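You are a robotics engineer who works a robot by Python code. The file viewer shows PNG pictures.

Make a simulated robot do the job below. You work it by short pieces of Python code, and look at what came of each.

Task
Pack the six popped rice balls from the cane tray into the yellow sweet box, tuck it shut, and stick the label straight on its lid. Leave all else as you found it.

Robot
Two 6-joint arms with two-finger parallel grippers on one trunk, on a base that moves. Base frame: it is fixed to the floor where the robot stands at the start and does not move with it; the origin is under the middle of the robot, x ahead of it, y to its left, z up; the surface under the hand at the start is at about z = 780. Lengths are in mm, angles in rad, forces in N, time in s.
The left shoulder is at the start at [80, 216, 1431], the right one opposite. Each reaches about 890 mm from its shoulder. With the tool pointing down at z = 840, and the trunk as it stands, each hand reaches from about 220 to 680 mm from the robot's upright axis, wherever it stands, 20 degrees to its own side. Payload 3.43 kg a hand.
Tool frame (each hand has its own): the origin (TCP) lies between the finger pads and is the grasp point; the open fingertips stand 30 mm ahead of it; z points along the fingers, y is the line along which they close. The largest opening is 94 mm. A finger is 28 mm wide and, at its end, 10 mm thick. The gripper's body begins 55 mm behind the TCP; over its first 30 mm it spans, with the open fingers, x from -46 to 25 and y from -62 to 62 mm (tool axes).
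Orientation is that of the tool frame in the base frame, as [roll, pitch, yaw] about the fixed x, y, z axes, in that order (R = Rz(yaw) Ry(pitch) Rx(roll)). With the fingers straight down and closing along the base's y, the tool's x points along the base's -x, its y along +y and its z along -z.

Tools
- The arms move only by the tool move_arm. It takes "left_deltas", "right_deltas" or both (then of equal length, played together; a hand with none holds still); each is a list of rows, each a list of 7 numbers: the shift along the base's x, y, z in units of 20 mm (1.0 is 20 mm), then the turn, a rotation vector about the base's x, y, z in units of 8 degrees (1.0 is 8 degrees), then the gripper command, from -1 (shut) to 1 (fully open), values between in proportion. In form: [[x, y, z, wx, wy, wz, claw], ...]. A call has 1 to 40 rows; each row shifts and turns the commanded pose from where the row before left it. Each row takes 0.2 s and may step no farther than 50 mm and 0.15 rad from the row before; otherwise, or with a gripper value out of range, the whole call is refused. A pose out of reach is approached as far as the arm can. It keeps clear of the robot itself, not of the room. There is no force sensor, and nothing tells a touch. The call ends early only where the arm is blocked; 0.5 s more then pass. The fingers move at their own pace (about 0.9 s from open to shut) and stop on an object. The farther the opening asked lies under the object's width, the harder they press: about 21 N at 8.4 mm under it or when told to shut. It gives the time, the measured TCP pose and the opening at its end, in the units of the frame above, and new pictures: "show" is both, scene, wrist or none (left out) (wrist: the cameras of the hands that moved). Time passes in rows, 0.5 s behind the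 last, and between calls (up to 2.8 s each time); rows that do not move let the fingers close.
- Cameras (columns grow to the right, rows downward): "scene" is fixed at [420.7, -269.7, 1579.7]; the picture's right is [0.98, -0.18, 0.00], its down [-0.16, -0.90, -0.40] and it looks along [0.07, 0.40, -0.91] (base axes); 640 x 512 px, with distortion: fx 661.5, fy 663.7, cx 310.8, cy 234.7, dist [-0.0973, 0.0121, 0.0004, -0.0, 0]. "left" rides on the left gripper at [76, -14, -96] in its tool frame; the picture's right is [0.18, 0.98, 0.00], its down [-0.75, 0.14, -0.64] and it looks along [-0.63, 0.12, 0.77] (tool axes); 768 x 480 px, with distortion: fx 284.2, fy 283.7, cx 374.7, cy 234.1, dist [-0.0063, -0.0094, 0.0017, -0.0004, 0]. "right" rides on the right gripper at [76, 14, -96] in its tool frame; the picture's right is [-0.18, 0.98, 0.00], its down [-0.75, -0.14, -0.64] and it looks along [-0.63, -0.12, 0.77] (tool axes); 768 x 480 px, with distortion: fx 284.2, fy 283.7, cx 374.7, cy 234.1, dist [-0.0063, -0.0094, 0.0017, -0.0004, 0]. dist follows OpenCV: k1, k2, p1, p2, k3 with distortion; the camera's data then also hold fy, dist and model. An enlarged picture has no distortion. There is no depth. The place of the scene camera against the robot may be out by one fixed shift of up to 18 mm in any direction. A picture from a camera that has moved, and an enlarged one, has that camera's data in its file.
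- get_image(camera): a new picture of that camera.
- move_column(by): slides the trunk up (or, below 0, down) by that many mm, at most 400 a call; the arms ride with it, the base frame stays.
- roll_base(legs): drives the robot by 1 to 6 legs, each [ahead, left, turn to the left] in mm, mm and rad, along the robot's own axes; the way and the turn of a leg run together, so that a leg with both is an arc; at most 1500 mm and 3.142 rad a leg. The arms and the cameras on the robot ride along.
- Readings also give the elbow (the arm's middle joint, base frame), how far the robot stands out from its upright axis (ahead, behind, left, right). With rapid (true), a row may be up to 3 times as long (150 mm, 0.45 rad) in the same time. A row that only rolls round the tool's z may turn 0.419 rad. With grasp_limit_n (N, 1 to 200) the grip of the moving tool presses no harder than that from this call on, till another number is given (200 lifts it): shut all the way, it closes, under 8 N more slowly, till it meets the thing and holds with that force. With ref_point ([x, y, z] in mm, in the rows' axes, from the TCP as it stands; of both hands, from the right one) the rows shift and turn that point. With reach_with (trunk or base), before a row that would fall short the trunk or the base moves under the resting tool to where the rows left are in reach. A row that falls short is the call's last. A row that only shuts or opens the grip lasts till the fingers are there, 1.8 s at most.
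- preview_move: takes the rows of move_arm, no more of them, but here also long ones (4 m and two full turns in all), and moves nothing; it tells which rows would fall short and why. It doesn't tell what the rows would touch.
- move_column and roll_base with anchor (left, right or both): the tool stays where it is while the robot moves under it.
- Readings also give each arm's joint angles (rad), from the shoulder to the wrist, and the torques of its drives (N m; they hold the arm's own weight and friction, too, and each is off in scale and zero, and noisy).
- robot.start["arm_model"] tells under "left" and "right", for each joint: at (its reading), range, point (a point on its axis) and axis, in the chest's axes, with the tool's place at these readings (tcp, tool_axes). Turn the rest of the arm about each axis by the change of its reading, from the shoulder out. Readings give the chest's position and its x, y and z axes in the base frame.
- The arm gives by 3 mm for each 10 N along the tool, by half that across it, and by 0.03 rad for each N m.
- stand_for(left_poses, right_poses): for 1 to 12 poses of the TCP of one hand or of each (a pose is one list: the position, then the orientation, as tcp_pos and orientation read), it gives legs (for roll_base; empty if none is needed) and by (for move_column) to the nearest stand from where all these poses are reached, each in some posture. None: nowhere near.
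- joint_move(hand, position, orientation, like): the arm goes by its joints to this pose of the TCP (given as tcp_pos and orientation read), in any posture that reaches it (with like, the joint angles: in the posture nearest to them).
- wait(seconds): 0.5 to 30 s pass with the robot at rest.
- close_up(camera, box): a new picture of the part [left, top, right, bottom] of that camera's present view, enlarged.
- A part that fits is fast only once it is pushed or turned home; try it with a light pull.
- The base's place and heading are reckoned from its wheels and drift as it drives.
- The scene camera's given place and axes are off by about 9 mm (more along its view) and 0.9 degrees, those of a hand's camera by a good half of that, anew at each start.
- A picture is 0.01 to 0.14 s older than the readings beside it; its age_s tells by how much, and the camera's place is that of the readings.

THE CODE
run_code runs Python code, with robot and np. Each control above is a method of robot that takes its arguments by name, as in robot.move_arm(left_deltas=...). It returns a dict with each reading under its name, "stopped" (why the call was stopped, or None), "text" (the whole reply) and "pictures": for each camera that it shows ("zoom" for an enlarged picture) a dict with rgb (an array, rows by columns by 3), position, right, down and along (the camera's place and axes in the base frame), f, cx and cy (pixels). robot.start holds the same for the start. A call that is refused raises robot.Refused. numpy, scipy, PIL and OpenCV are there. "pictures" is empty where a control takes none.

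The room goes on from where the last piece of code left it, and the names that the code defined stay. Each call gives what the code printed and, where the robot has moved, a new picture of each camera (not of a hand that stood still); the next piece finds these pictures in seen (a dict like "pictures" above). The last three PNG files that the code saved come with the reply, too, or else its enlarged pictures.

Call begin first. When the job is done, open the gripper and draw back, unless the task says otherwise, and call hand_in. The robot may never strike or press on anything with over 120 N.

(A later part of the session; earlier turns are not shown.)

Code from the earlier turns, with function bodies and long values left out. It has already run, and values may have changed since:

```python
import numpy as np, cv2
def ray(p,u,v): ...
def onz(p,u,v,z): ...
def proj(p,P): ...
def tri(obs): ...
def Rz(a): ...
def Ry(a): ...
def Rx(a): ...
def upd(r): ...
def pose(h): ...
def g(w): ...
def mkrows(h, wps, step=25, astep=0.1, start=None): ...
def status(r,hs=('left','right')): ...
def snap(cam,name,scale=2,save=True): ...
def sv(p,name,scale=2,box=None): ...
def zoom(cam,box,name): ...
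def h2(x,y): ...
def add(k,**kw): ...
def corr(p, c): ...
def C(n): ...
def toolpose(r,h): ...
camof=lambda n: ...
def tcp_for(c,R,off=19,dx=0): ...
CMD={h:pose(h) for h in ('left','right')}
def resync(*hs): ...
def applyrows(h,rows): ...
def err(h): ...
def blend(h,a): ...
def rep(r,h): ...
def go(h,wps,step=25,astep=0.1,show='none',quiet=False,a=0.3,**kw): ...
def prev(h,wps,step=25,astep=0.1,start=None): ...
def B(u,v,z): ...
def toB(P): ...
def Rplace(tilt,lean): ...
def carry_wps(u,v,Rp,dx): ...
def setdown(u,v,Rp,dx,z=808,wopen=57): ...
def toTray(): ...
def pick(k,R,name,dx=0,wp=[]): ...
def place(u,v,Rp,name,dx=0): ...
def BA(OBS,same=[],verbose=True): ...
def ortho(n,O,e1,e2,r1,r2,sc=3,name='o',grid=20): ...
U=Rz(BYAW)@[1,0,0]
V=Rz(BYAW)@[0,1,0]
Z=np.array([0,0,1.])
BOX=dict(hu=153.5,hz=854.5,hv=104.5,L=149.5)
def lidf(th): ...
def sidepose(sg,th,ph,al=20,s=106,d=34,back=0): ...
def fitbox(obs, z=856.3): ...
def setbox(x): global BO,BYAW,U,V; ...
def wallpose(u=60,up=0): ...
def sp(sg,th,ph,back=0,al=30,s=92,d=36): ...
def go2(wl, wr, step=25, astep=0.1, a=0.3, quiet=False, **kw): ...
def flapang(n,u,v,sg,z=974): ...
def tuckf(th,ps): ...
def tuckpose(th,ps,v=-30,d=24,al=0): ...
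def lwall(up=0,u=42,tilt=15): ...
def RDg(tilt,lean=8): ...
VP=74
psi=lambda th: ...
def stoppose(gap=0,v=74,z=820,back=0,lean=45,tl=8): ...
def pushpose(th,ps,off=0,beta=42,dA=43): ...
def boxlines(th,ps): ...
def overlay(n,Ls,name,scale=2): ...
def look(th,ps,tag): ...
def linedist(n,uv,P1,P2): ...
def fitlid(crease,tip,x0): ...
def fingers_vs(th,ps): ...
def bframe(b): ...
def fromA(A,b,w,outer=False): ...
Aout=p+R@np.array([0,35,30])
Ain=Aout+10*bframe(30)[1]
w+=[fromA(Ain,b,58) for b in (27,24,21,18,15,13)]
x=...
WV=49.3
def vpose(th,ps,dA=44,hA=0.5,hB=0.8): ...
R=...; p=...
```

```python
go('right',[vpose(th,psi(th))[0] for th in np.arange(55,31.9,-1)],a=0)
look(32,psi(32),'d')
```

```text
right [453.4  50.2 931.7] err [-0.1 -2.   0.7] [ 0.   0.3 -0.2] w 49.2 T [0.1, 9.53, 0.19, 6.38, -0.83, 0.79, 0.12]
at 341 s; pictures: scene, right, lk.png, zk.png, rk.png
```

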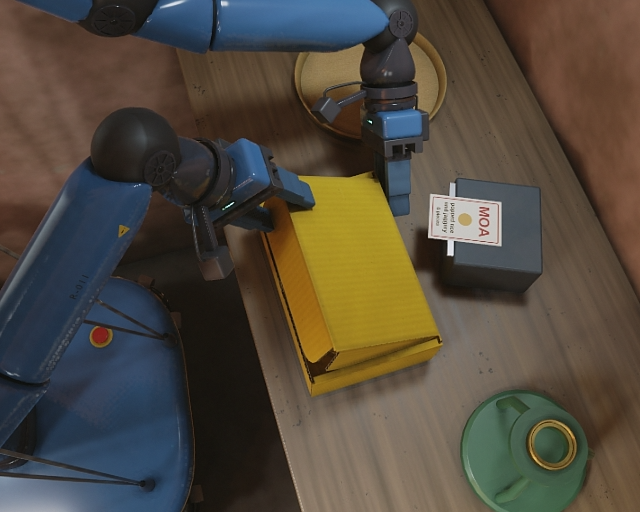

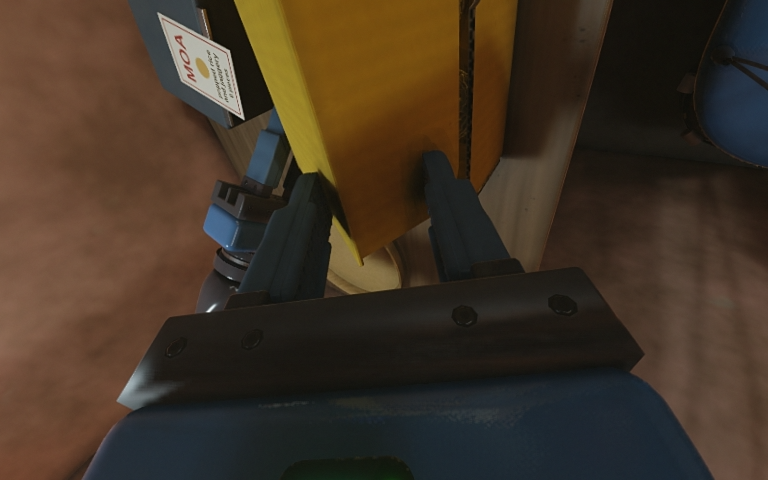

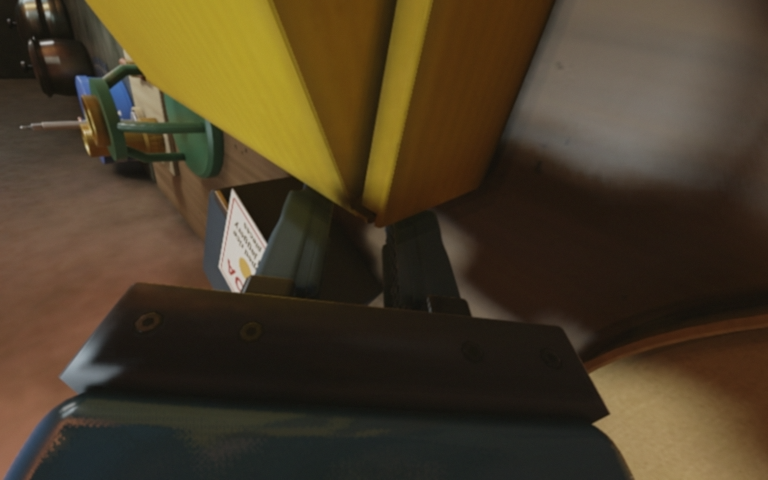

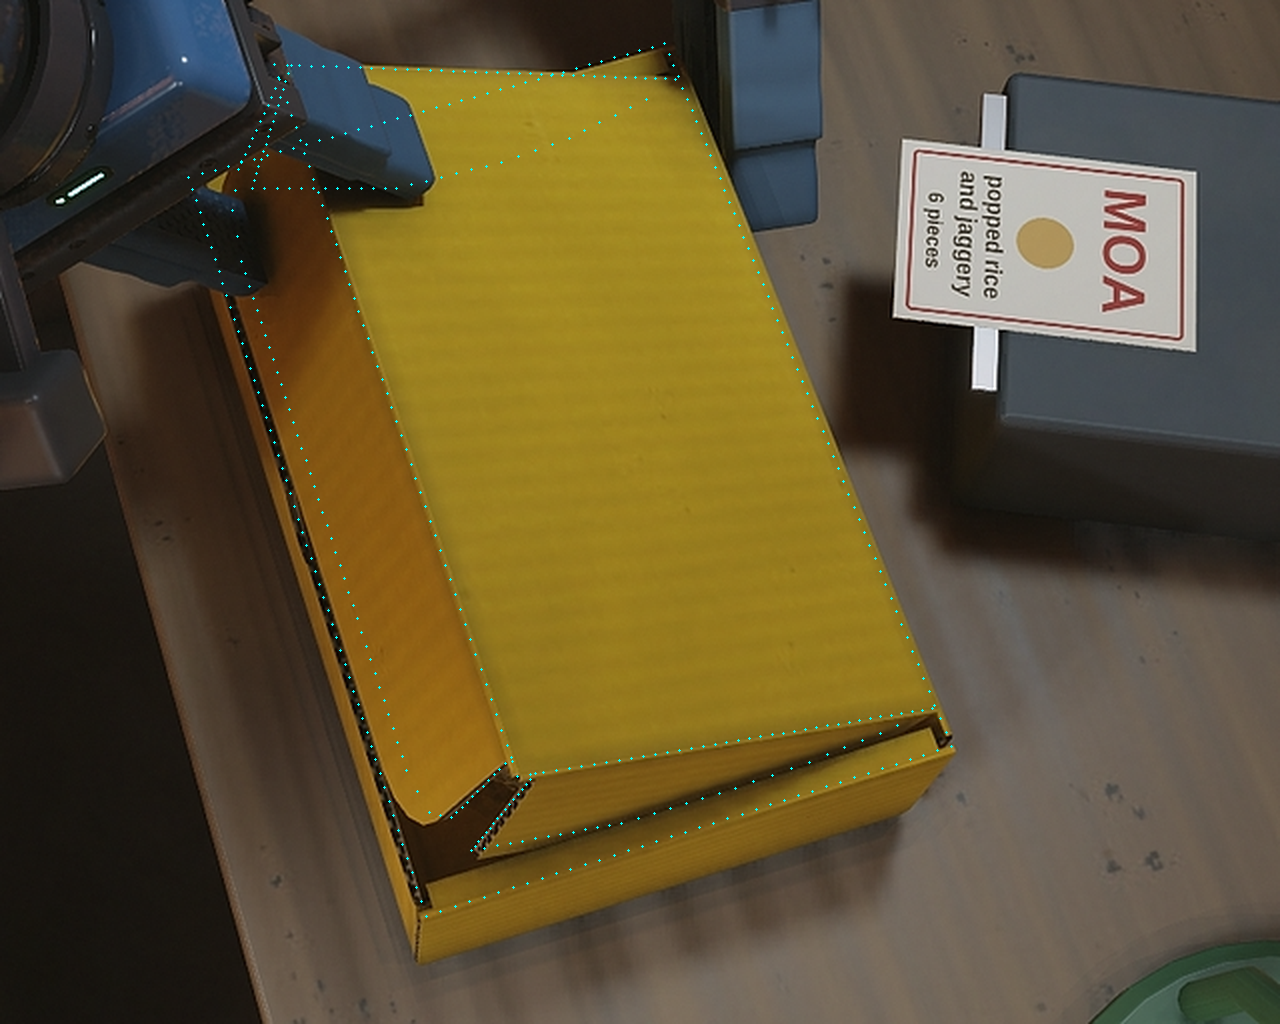

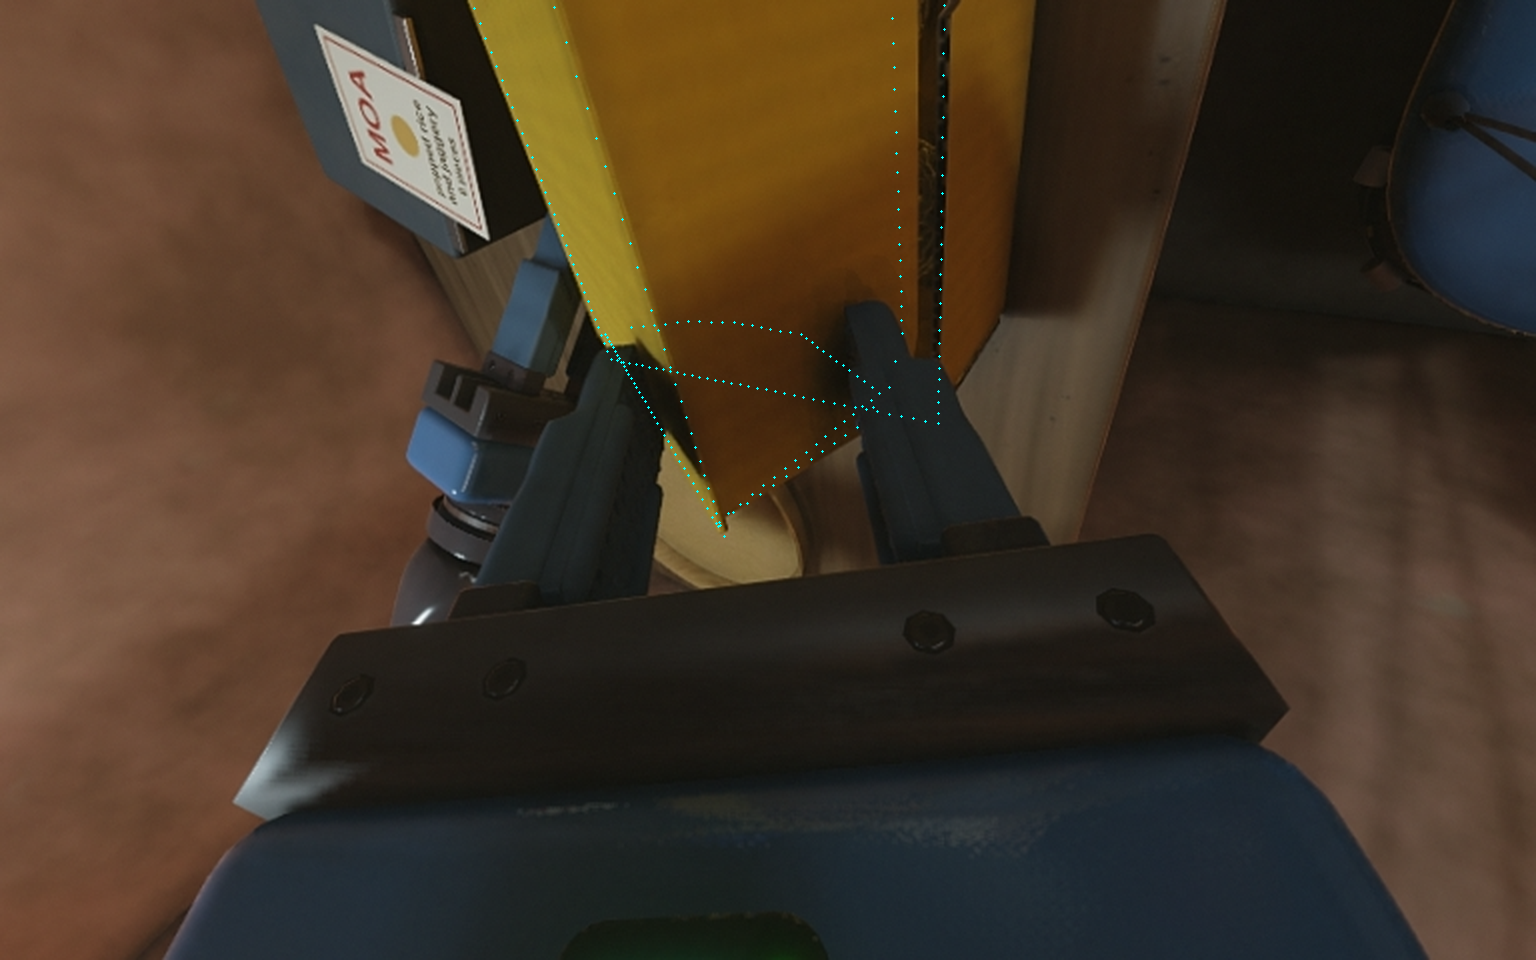

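```python
x=fitlid([('zk',508,765),('zk',335,220),('rk',560,0),('rk',715,490)],[('zk',390,785),('zk',245,320),('rk',918,10),('rk',918,340)],[32,102])
fingers_vs(*x)
print('front wall top, mid-thickness',[toB(onz(C(n),*h2(u,v),856.3)) for n,u,v in [('rk',944,60),('rk',937,340),('zk',418,890),('zk',240,330)]])
```

```text
theta,psi [ 31.6 101.7] res [ 0.4 -2.8  0.5  0.8  0.5 -0.8  0.6 -0.2] tip [  2.7   0.  868. ]
Aout [  3.   72.1 887.4] flap d,h 50.7 4.8 lid s,h 145.4 -52.4
Ain [ 11.2  72.  893. ] flap d,h 42.6 -1.0 lid s,h 141.4 -43.3
Bin [ 51.7  71.9 921. ] flap d,h 2.5 -29.6 lid s,h 121.5 1.7
front wall top, mid-thickness [array([ -0.2,  19.8, 856.3]), array([  0.7,  87.4, 856.3]), array([   0.2, -109.8,  856.3]), array([  0.7,  63.8, 856.3])]
at 341 s; pictures: none, as the robot has not moved
```

```python
go('right',[vpose(31.5,105.5,hA=-0.4)[0],vpose(31,106,hA=-1.0)[0],vpose(30,106,hA=-1.0)[0],vpose(29,106,hA=-1.0)[0]],a=0)
look(28.7,105,'e')
```

```text
right [452.5  51.8 923.2] err [-0.8 -0.4  0.2] [-0.2  0.6  0.1] w 48.7 T [1.03, 10.55, 0.54, 6.65, -0.91, 0.77, 0.06]
at 342 s; pictures: scene, right, lk.png, zk.png, rk.png
```

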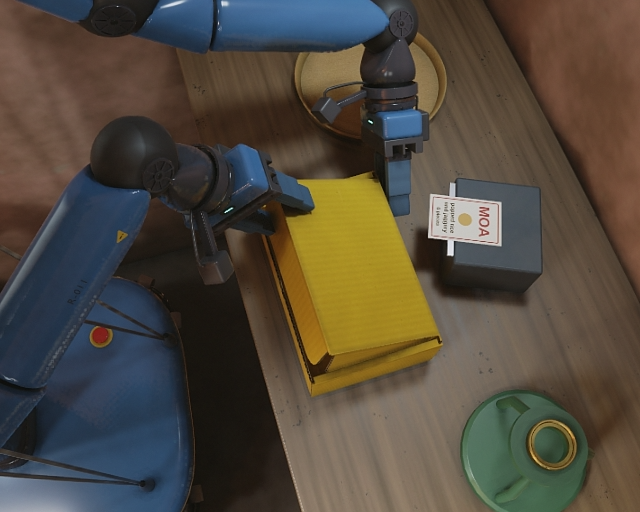

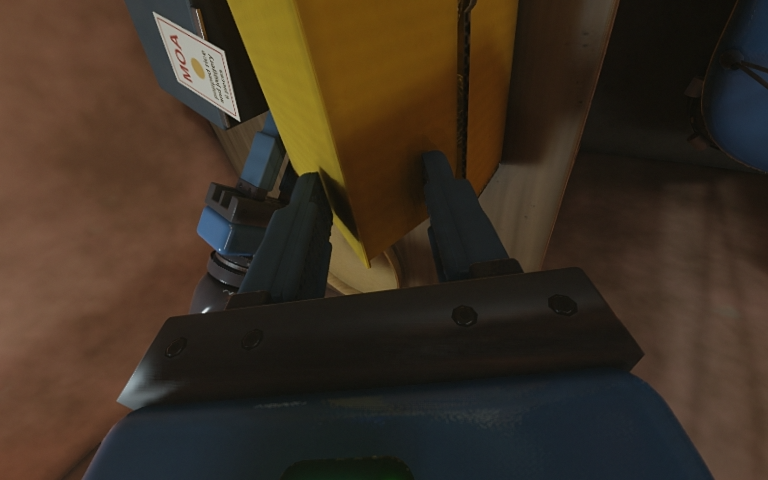

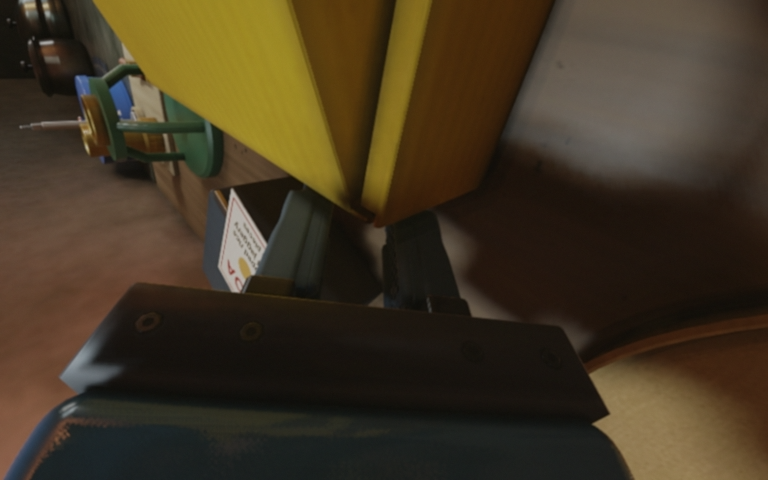

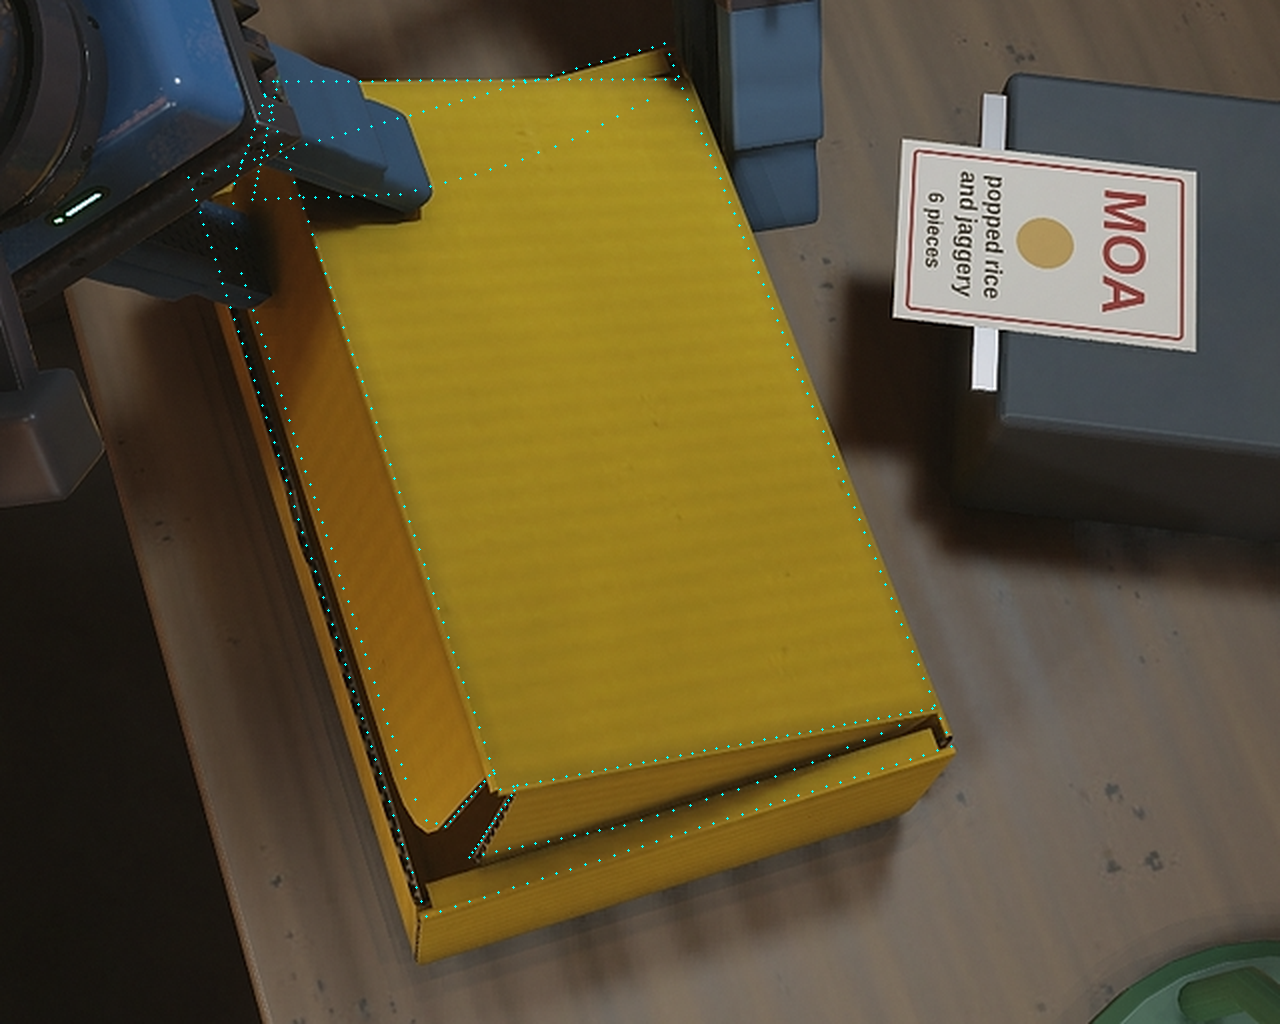

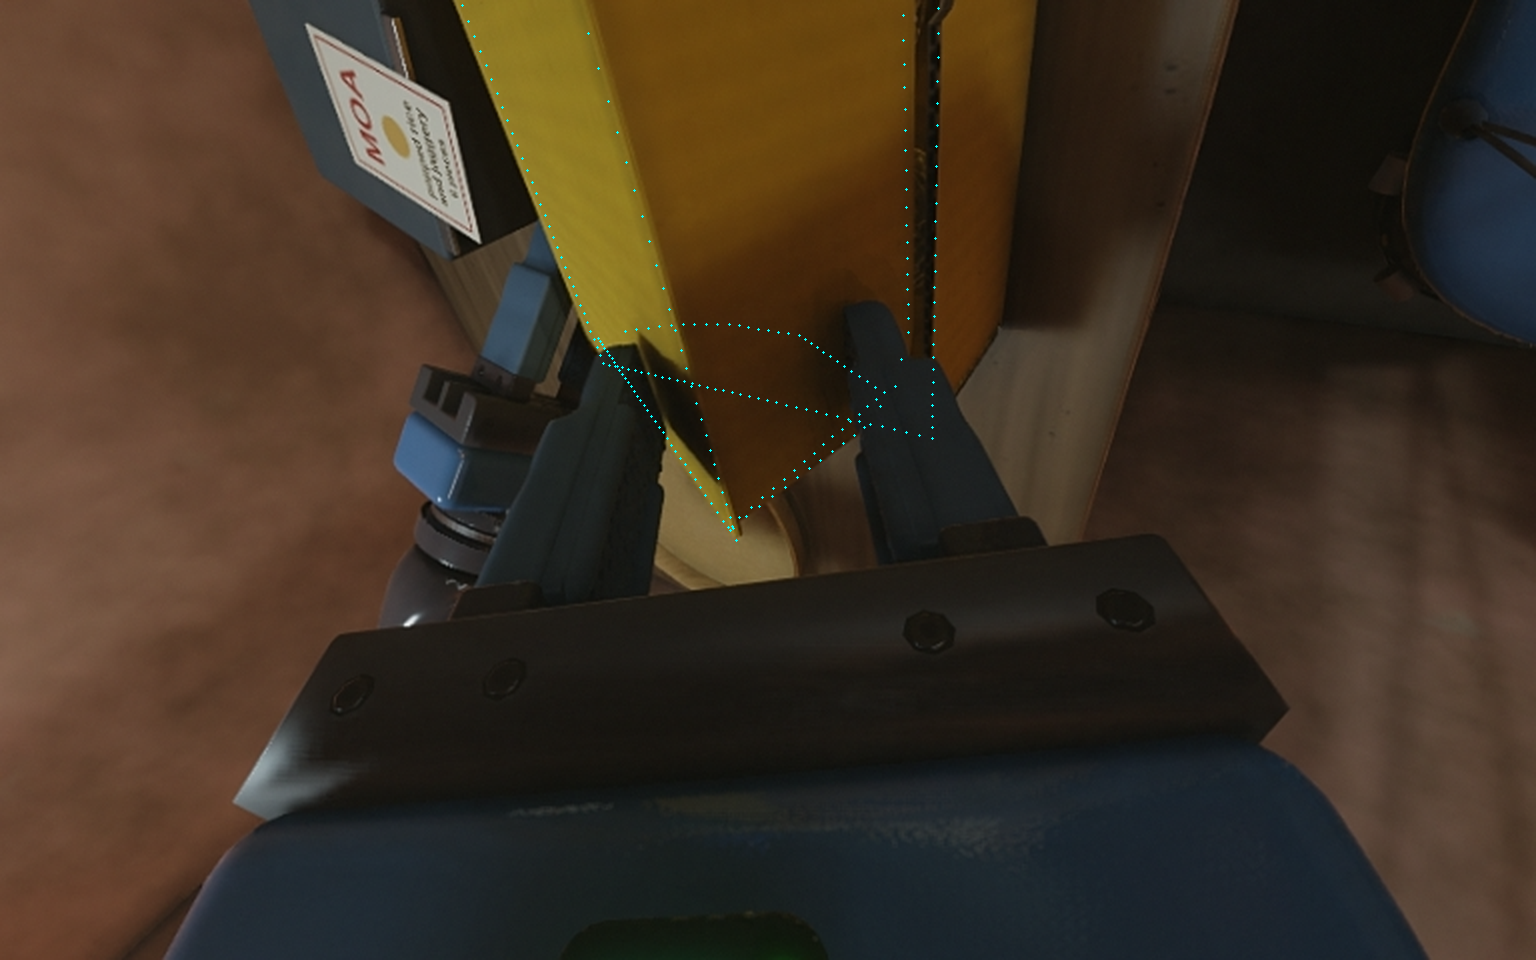

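```python
go('right',[vpose(th,106,hA=-1.0)[0] for th in (28,27,26,25,24,23.2,22.5)],a=0)
look(22.3,104.5,'f')
```

```text
right [446.2  50.9 906.9] err [-0.3 -0.5  0.1] [-0.3  0.4 -0.2] w 48.5 T [-0.01, 9.14, 0.23, 6.95, -0.85, 1.03, 0.14]
at 344 s; pictures: scene, right, lk.png, zk.png, rk.png
```

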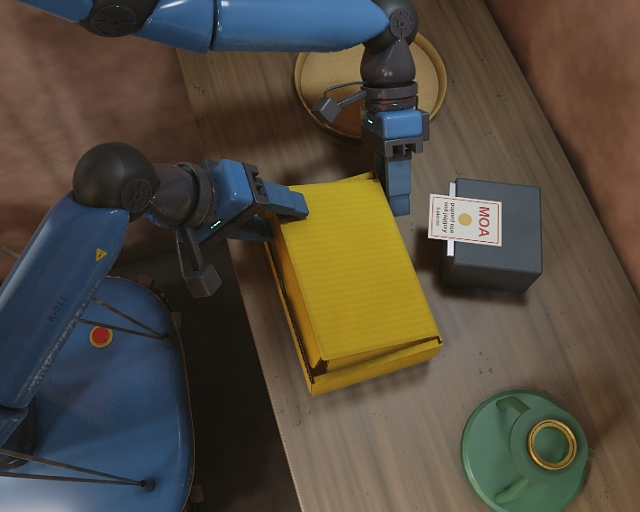

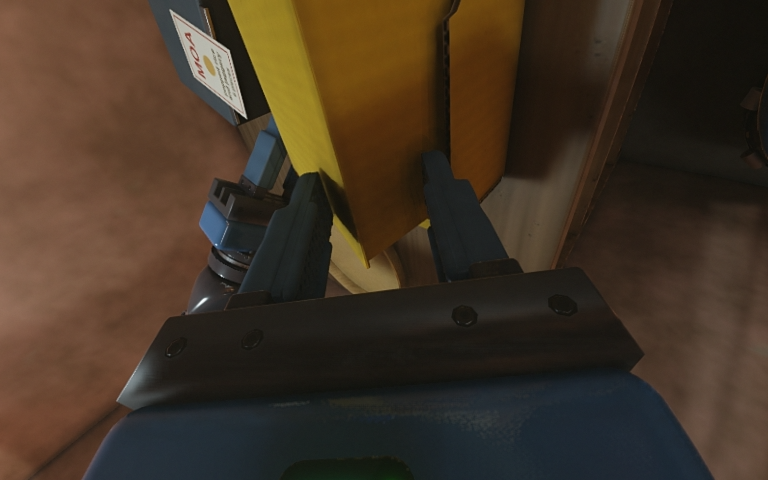

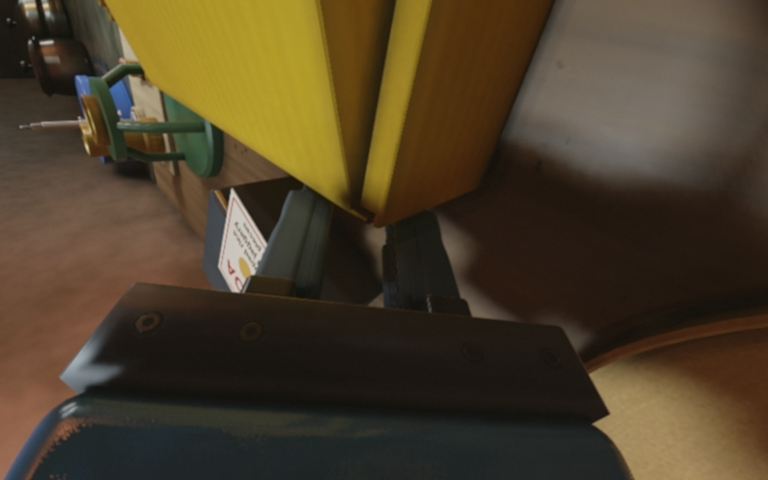

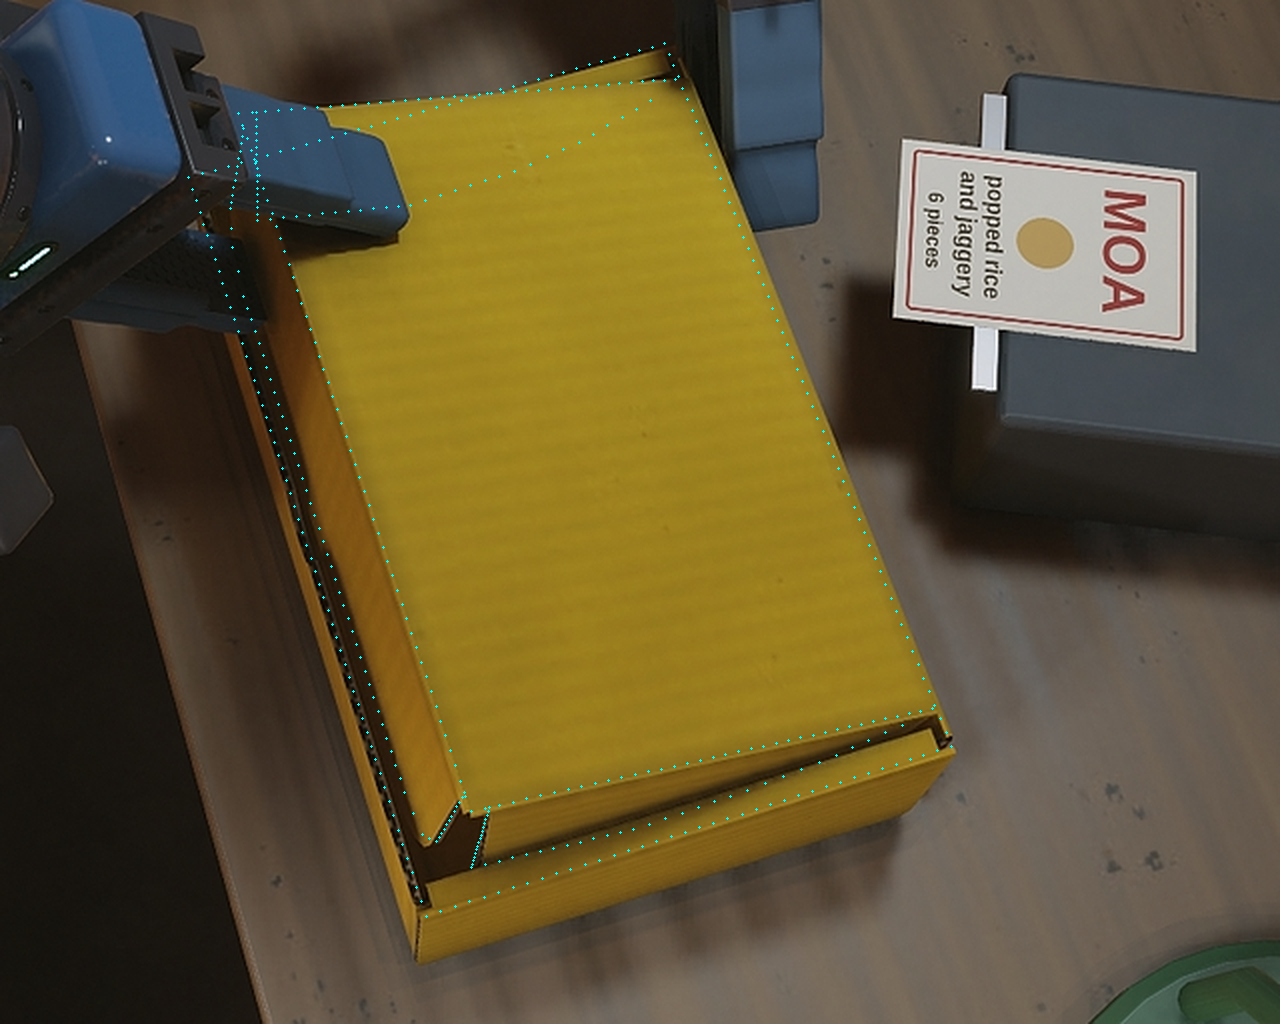

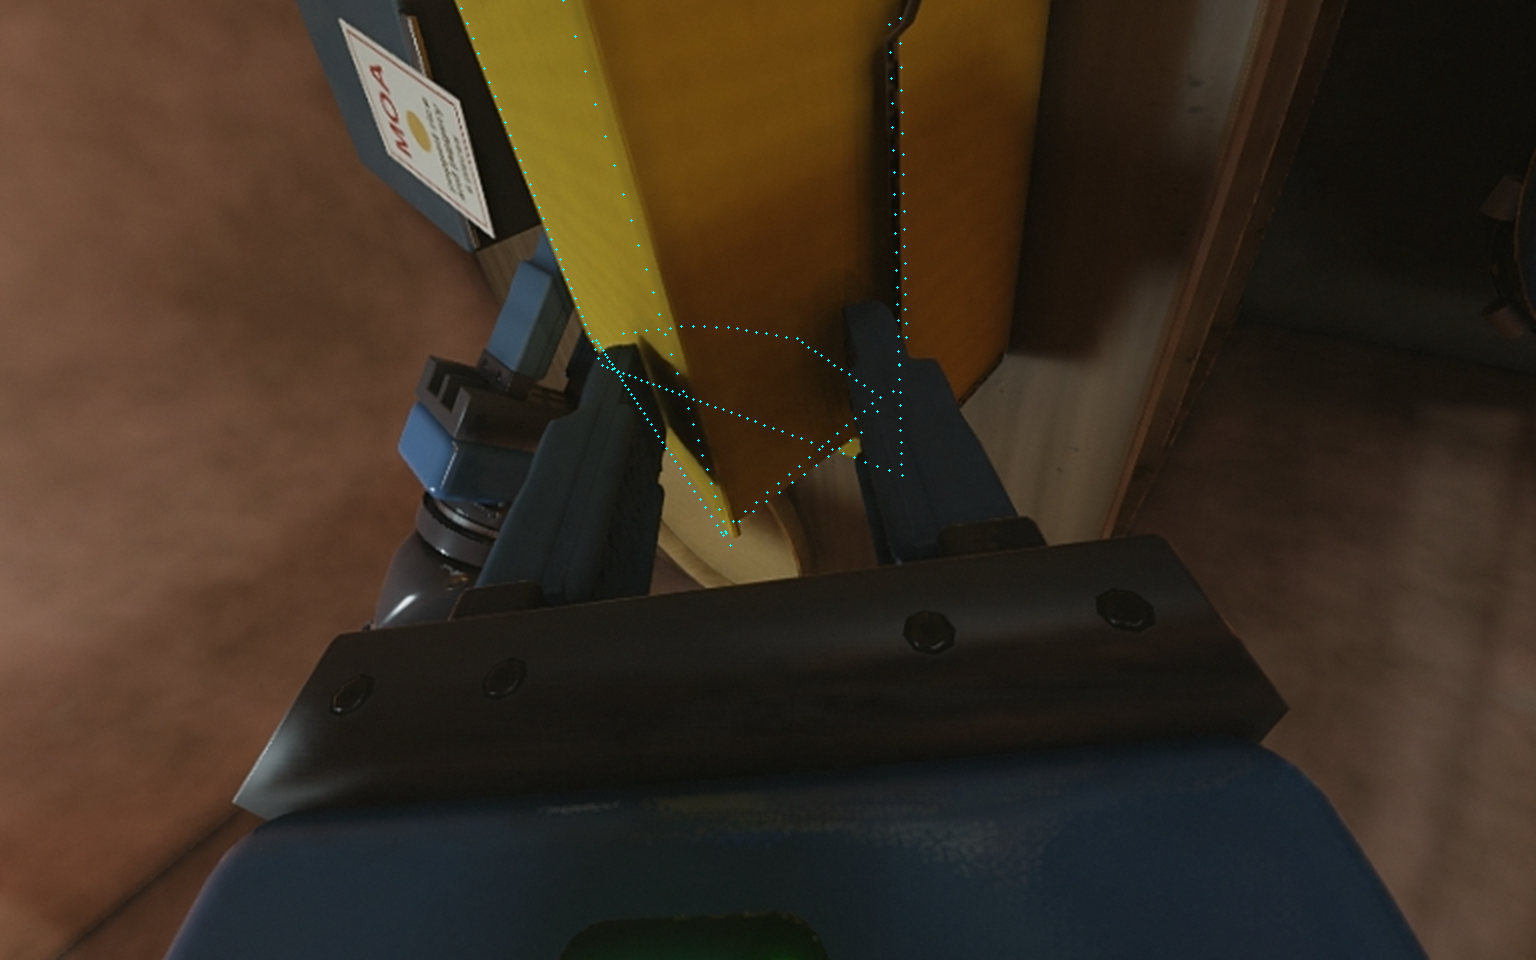

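```python
WV=48.5
p,R=CMD['right']; Bt=p+R@np.array([0,-WV/2,30]); sh,n=lidf(22.5); H=B(BOX['hu'],0,BOX['hz'])
sB=(Bt-H)@sh; hB=-(Bt-H)@n; b0=np.degrees(np.arccos(-R[2,2])); print(sB,hB,b0)
def fromB(th,b,s=None,h=None,v=VP):
    sh,n=lidf(th); H=B(BOX['hu'],0,BOX['hz']); z,yy,R=bframe(b)
    Bt=H+v*V+(sB if s is None else s)*sh-(hB if h is None else h)*n
    return Bt-WV/2*yy-30*z,R
w=[fromB(22.5-0.25*i,b0-(b0-15)*i/10) for i in range(1,11)]
go('right',w,a=0)
go('right',[fromB(th,15) for th in np.arange(19,4.9,-1)],a=0)
look(5,95,'g')
```

```text
117.29829559984046 1.9370520624811576 42.64437685519099
right [451.9  51.6 918.4] err [ 0.4 -0.4 -0.7] [0.1 0.  0.1] w 48.0 T [-0.02, 12.71, 0.16, 6.9, -0.32, 0.22, 0.08]
right [443.4  50.3 889.8] err [-1.  -0.8  0.4] [ 0.1 -0.2  0.1] w 48.0 T [-0.64, 10.93, 0.33, 6.38, -0.31, 0.38, 0.16]
at 349 s; pictures: scene, right, lk.png, zk.png, rk.png
```

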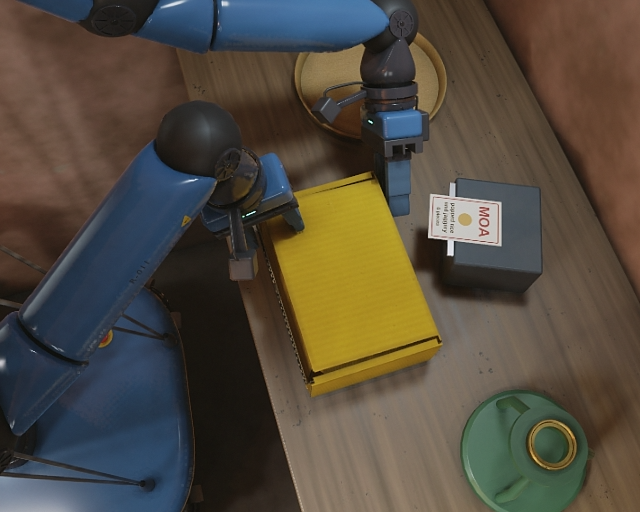

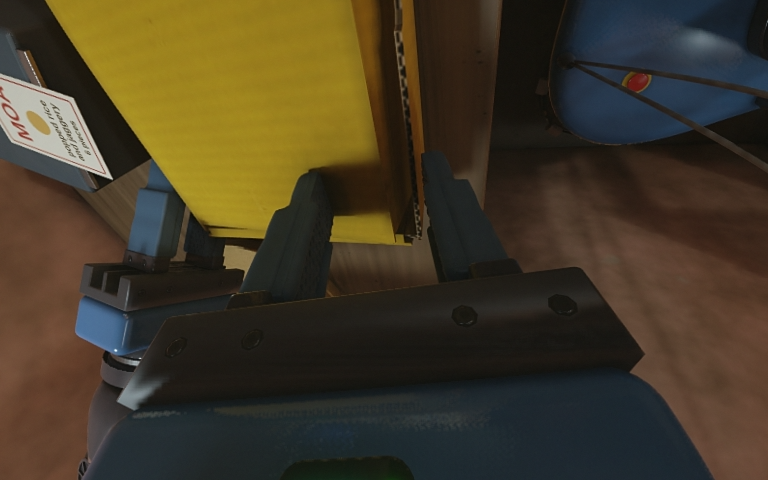

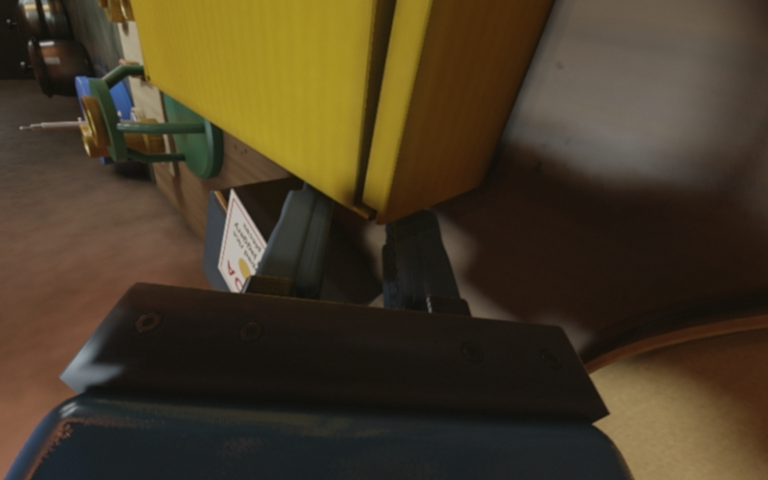

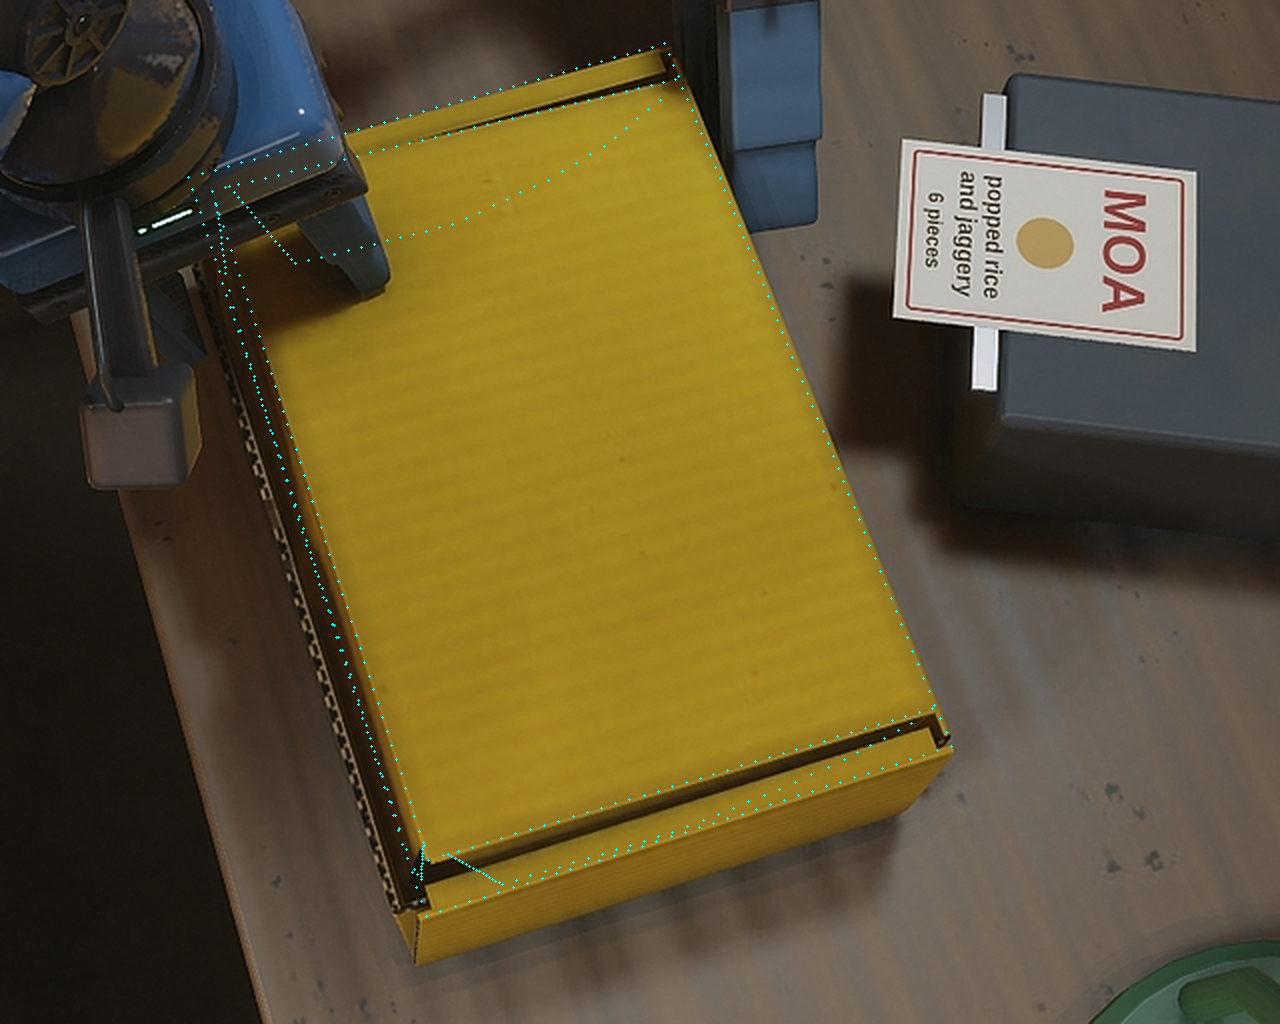

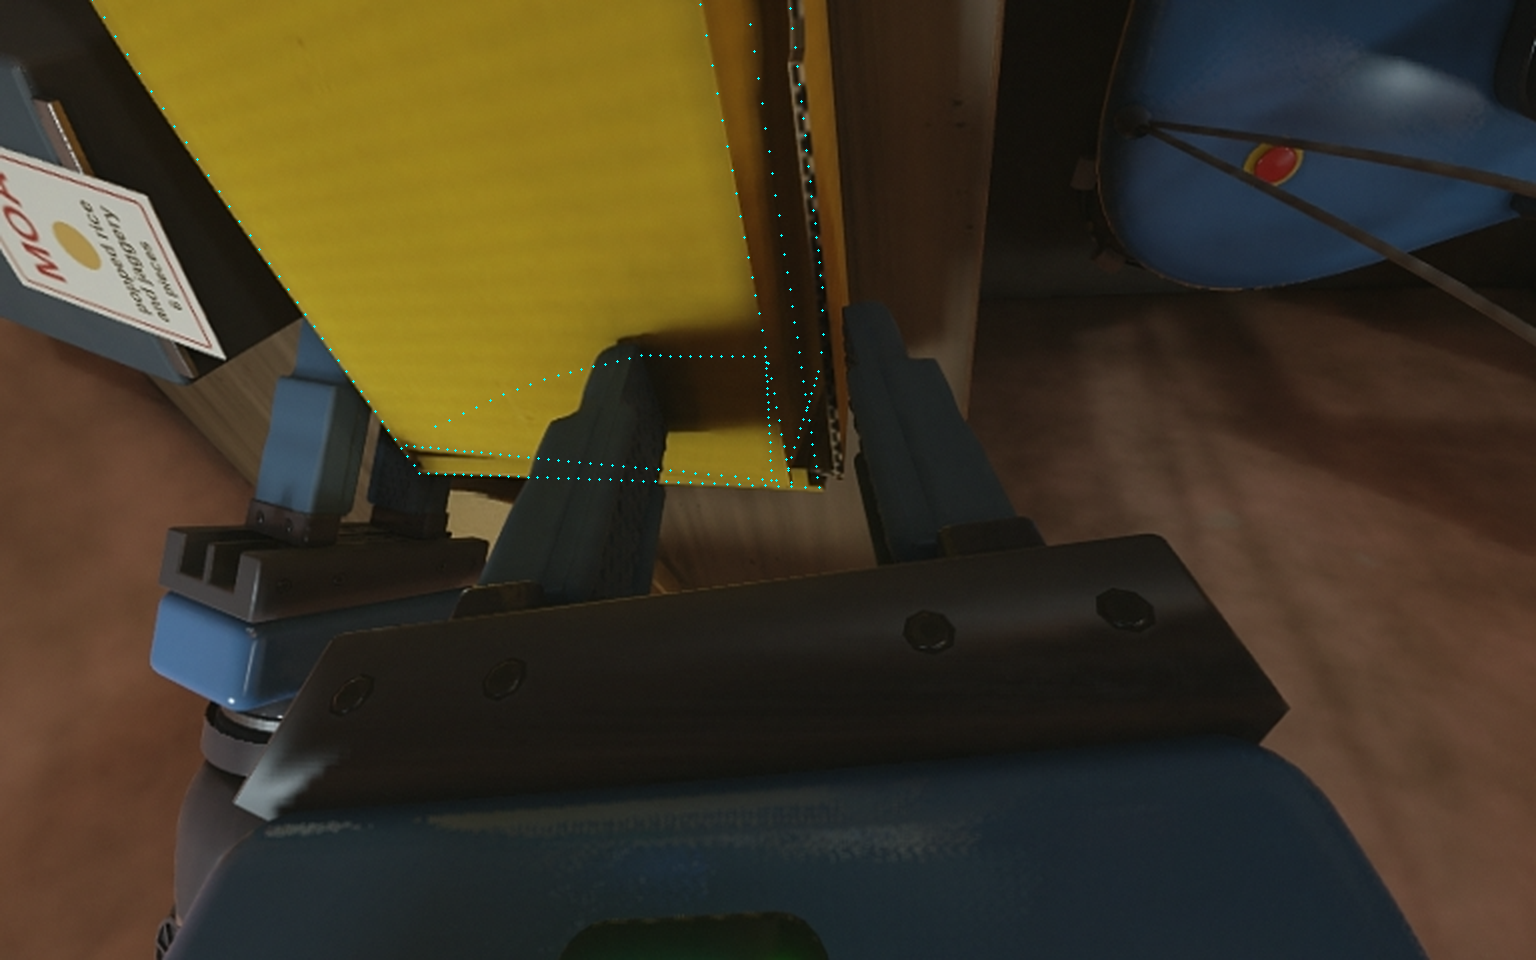

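```python
go('right',[fromB(th,15) for th in np.arange(4,0.9,-1)],a=0)
go('right',[fromB(th,15) for th in (0.5,0)],a=0)
look(0,90,'h')
```

```text
right [444.3  49.6 881.3] err [ 0.5 -1.4  0.1] [ 0.1 -0.2  0.1] w 48.1 T [-0.21, 10.95, 0.44, 6.13, -0.26, 0.33, 0.12]
right [445.1  49.9 879.7] err [ 1.3 -1.1  0.6] [ 0.1 -0.2  0.1] w 48.0 T [-0.38, 11.21, 0.14, 6.11, -0.28, 0.34, 0.13]
at 351 s; pictures: scene, right, lk.png, zk.png, rk.png
```

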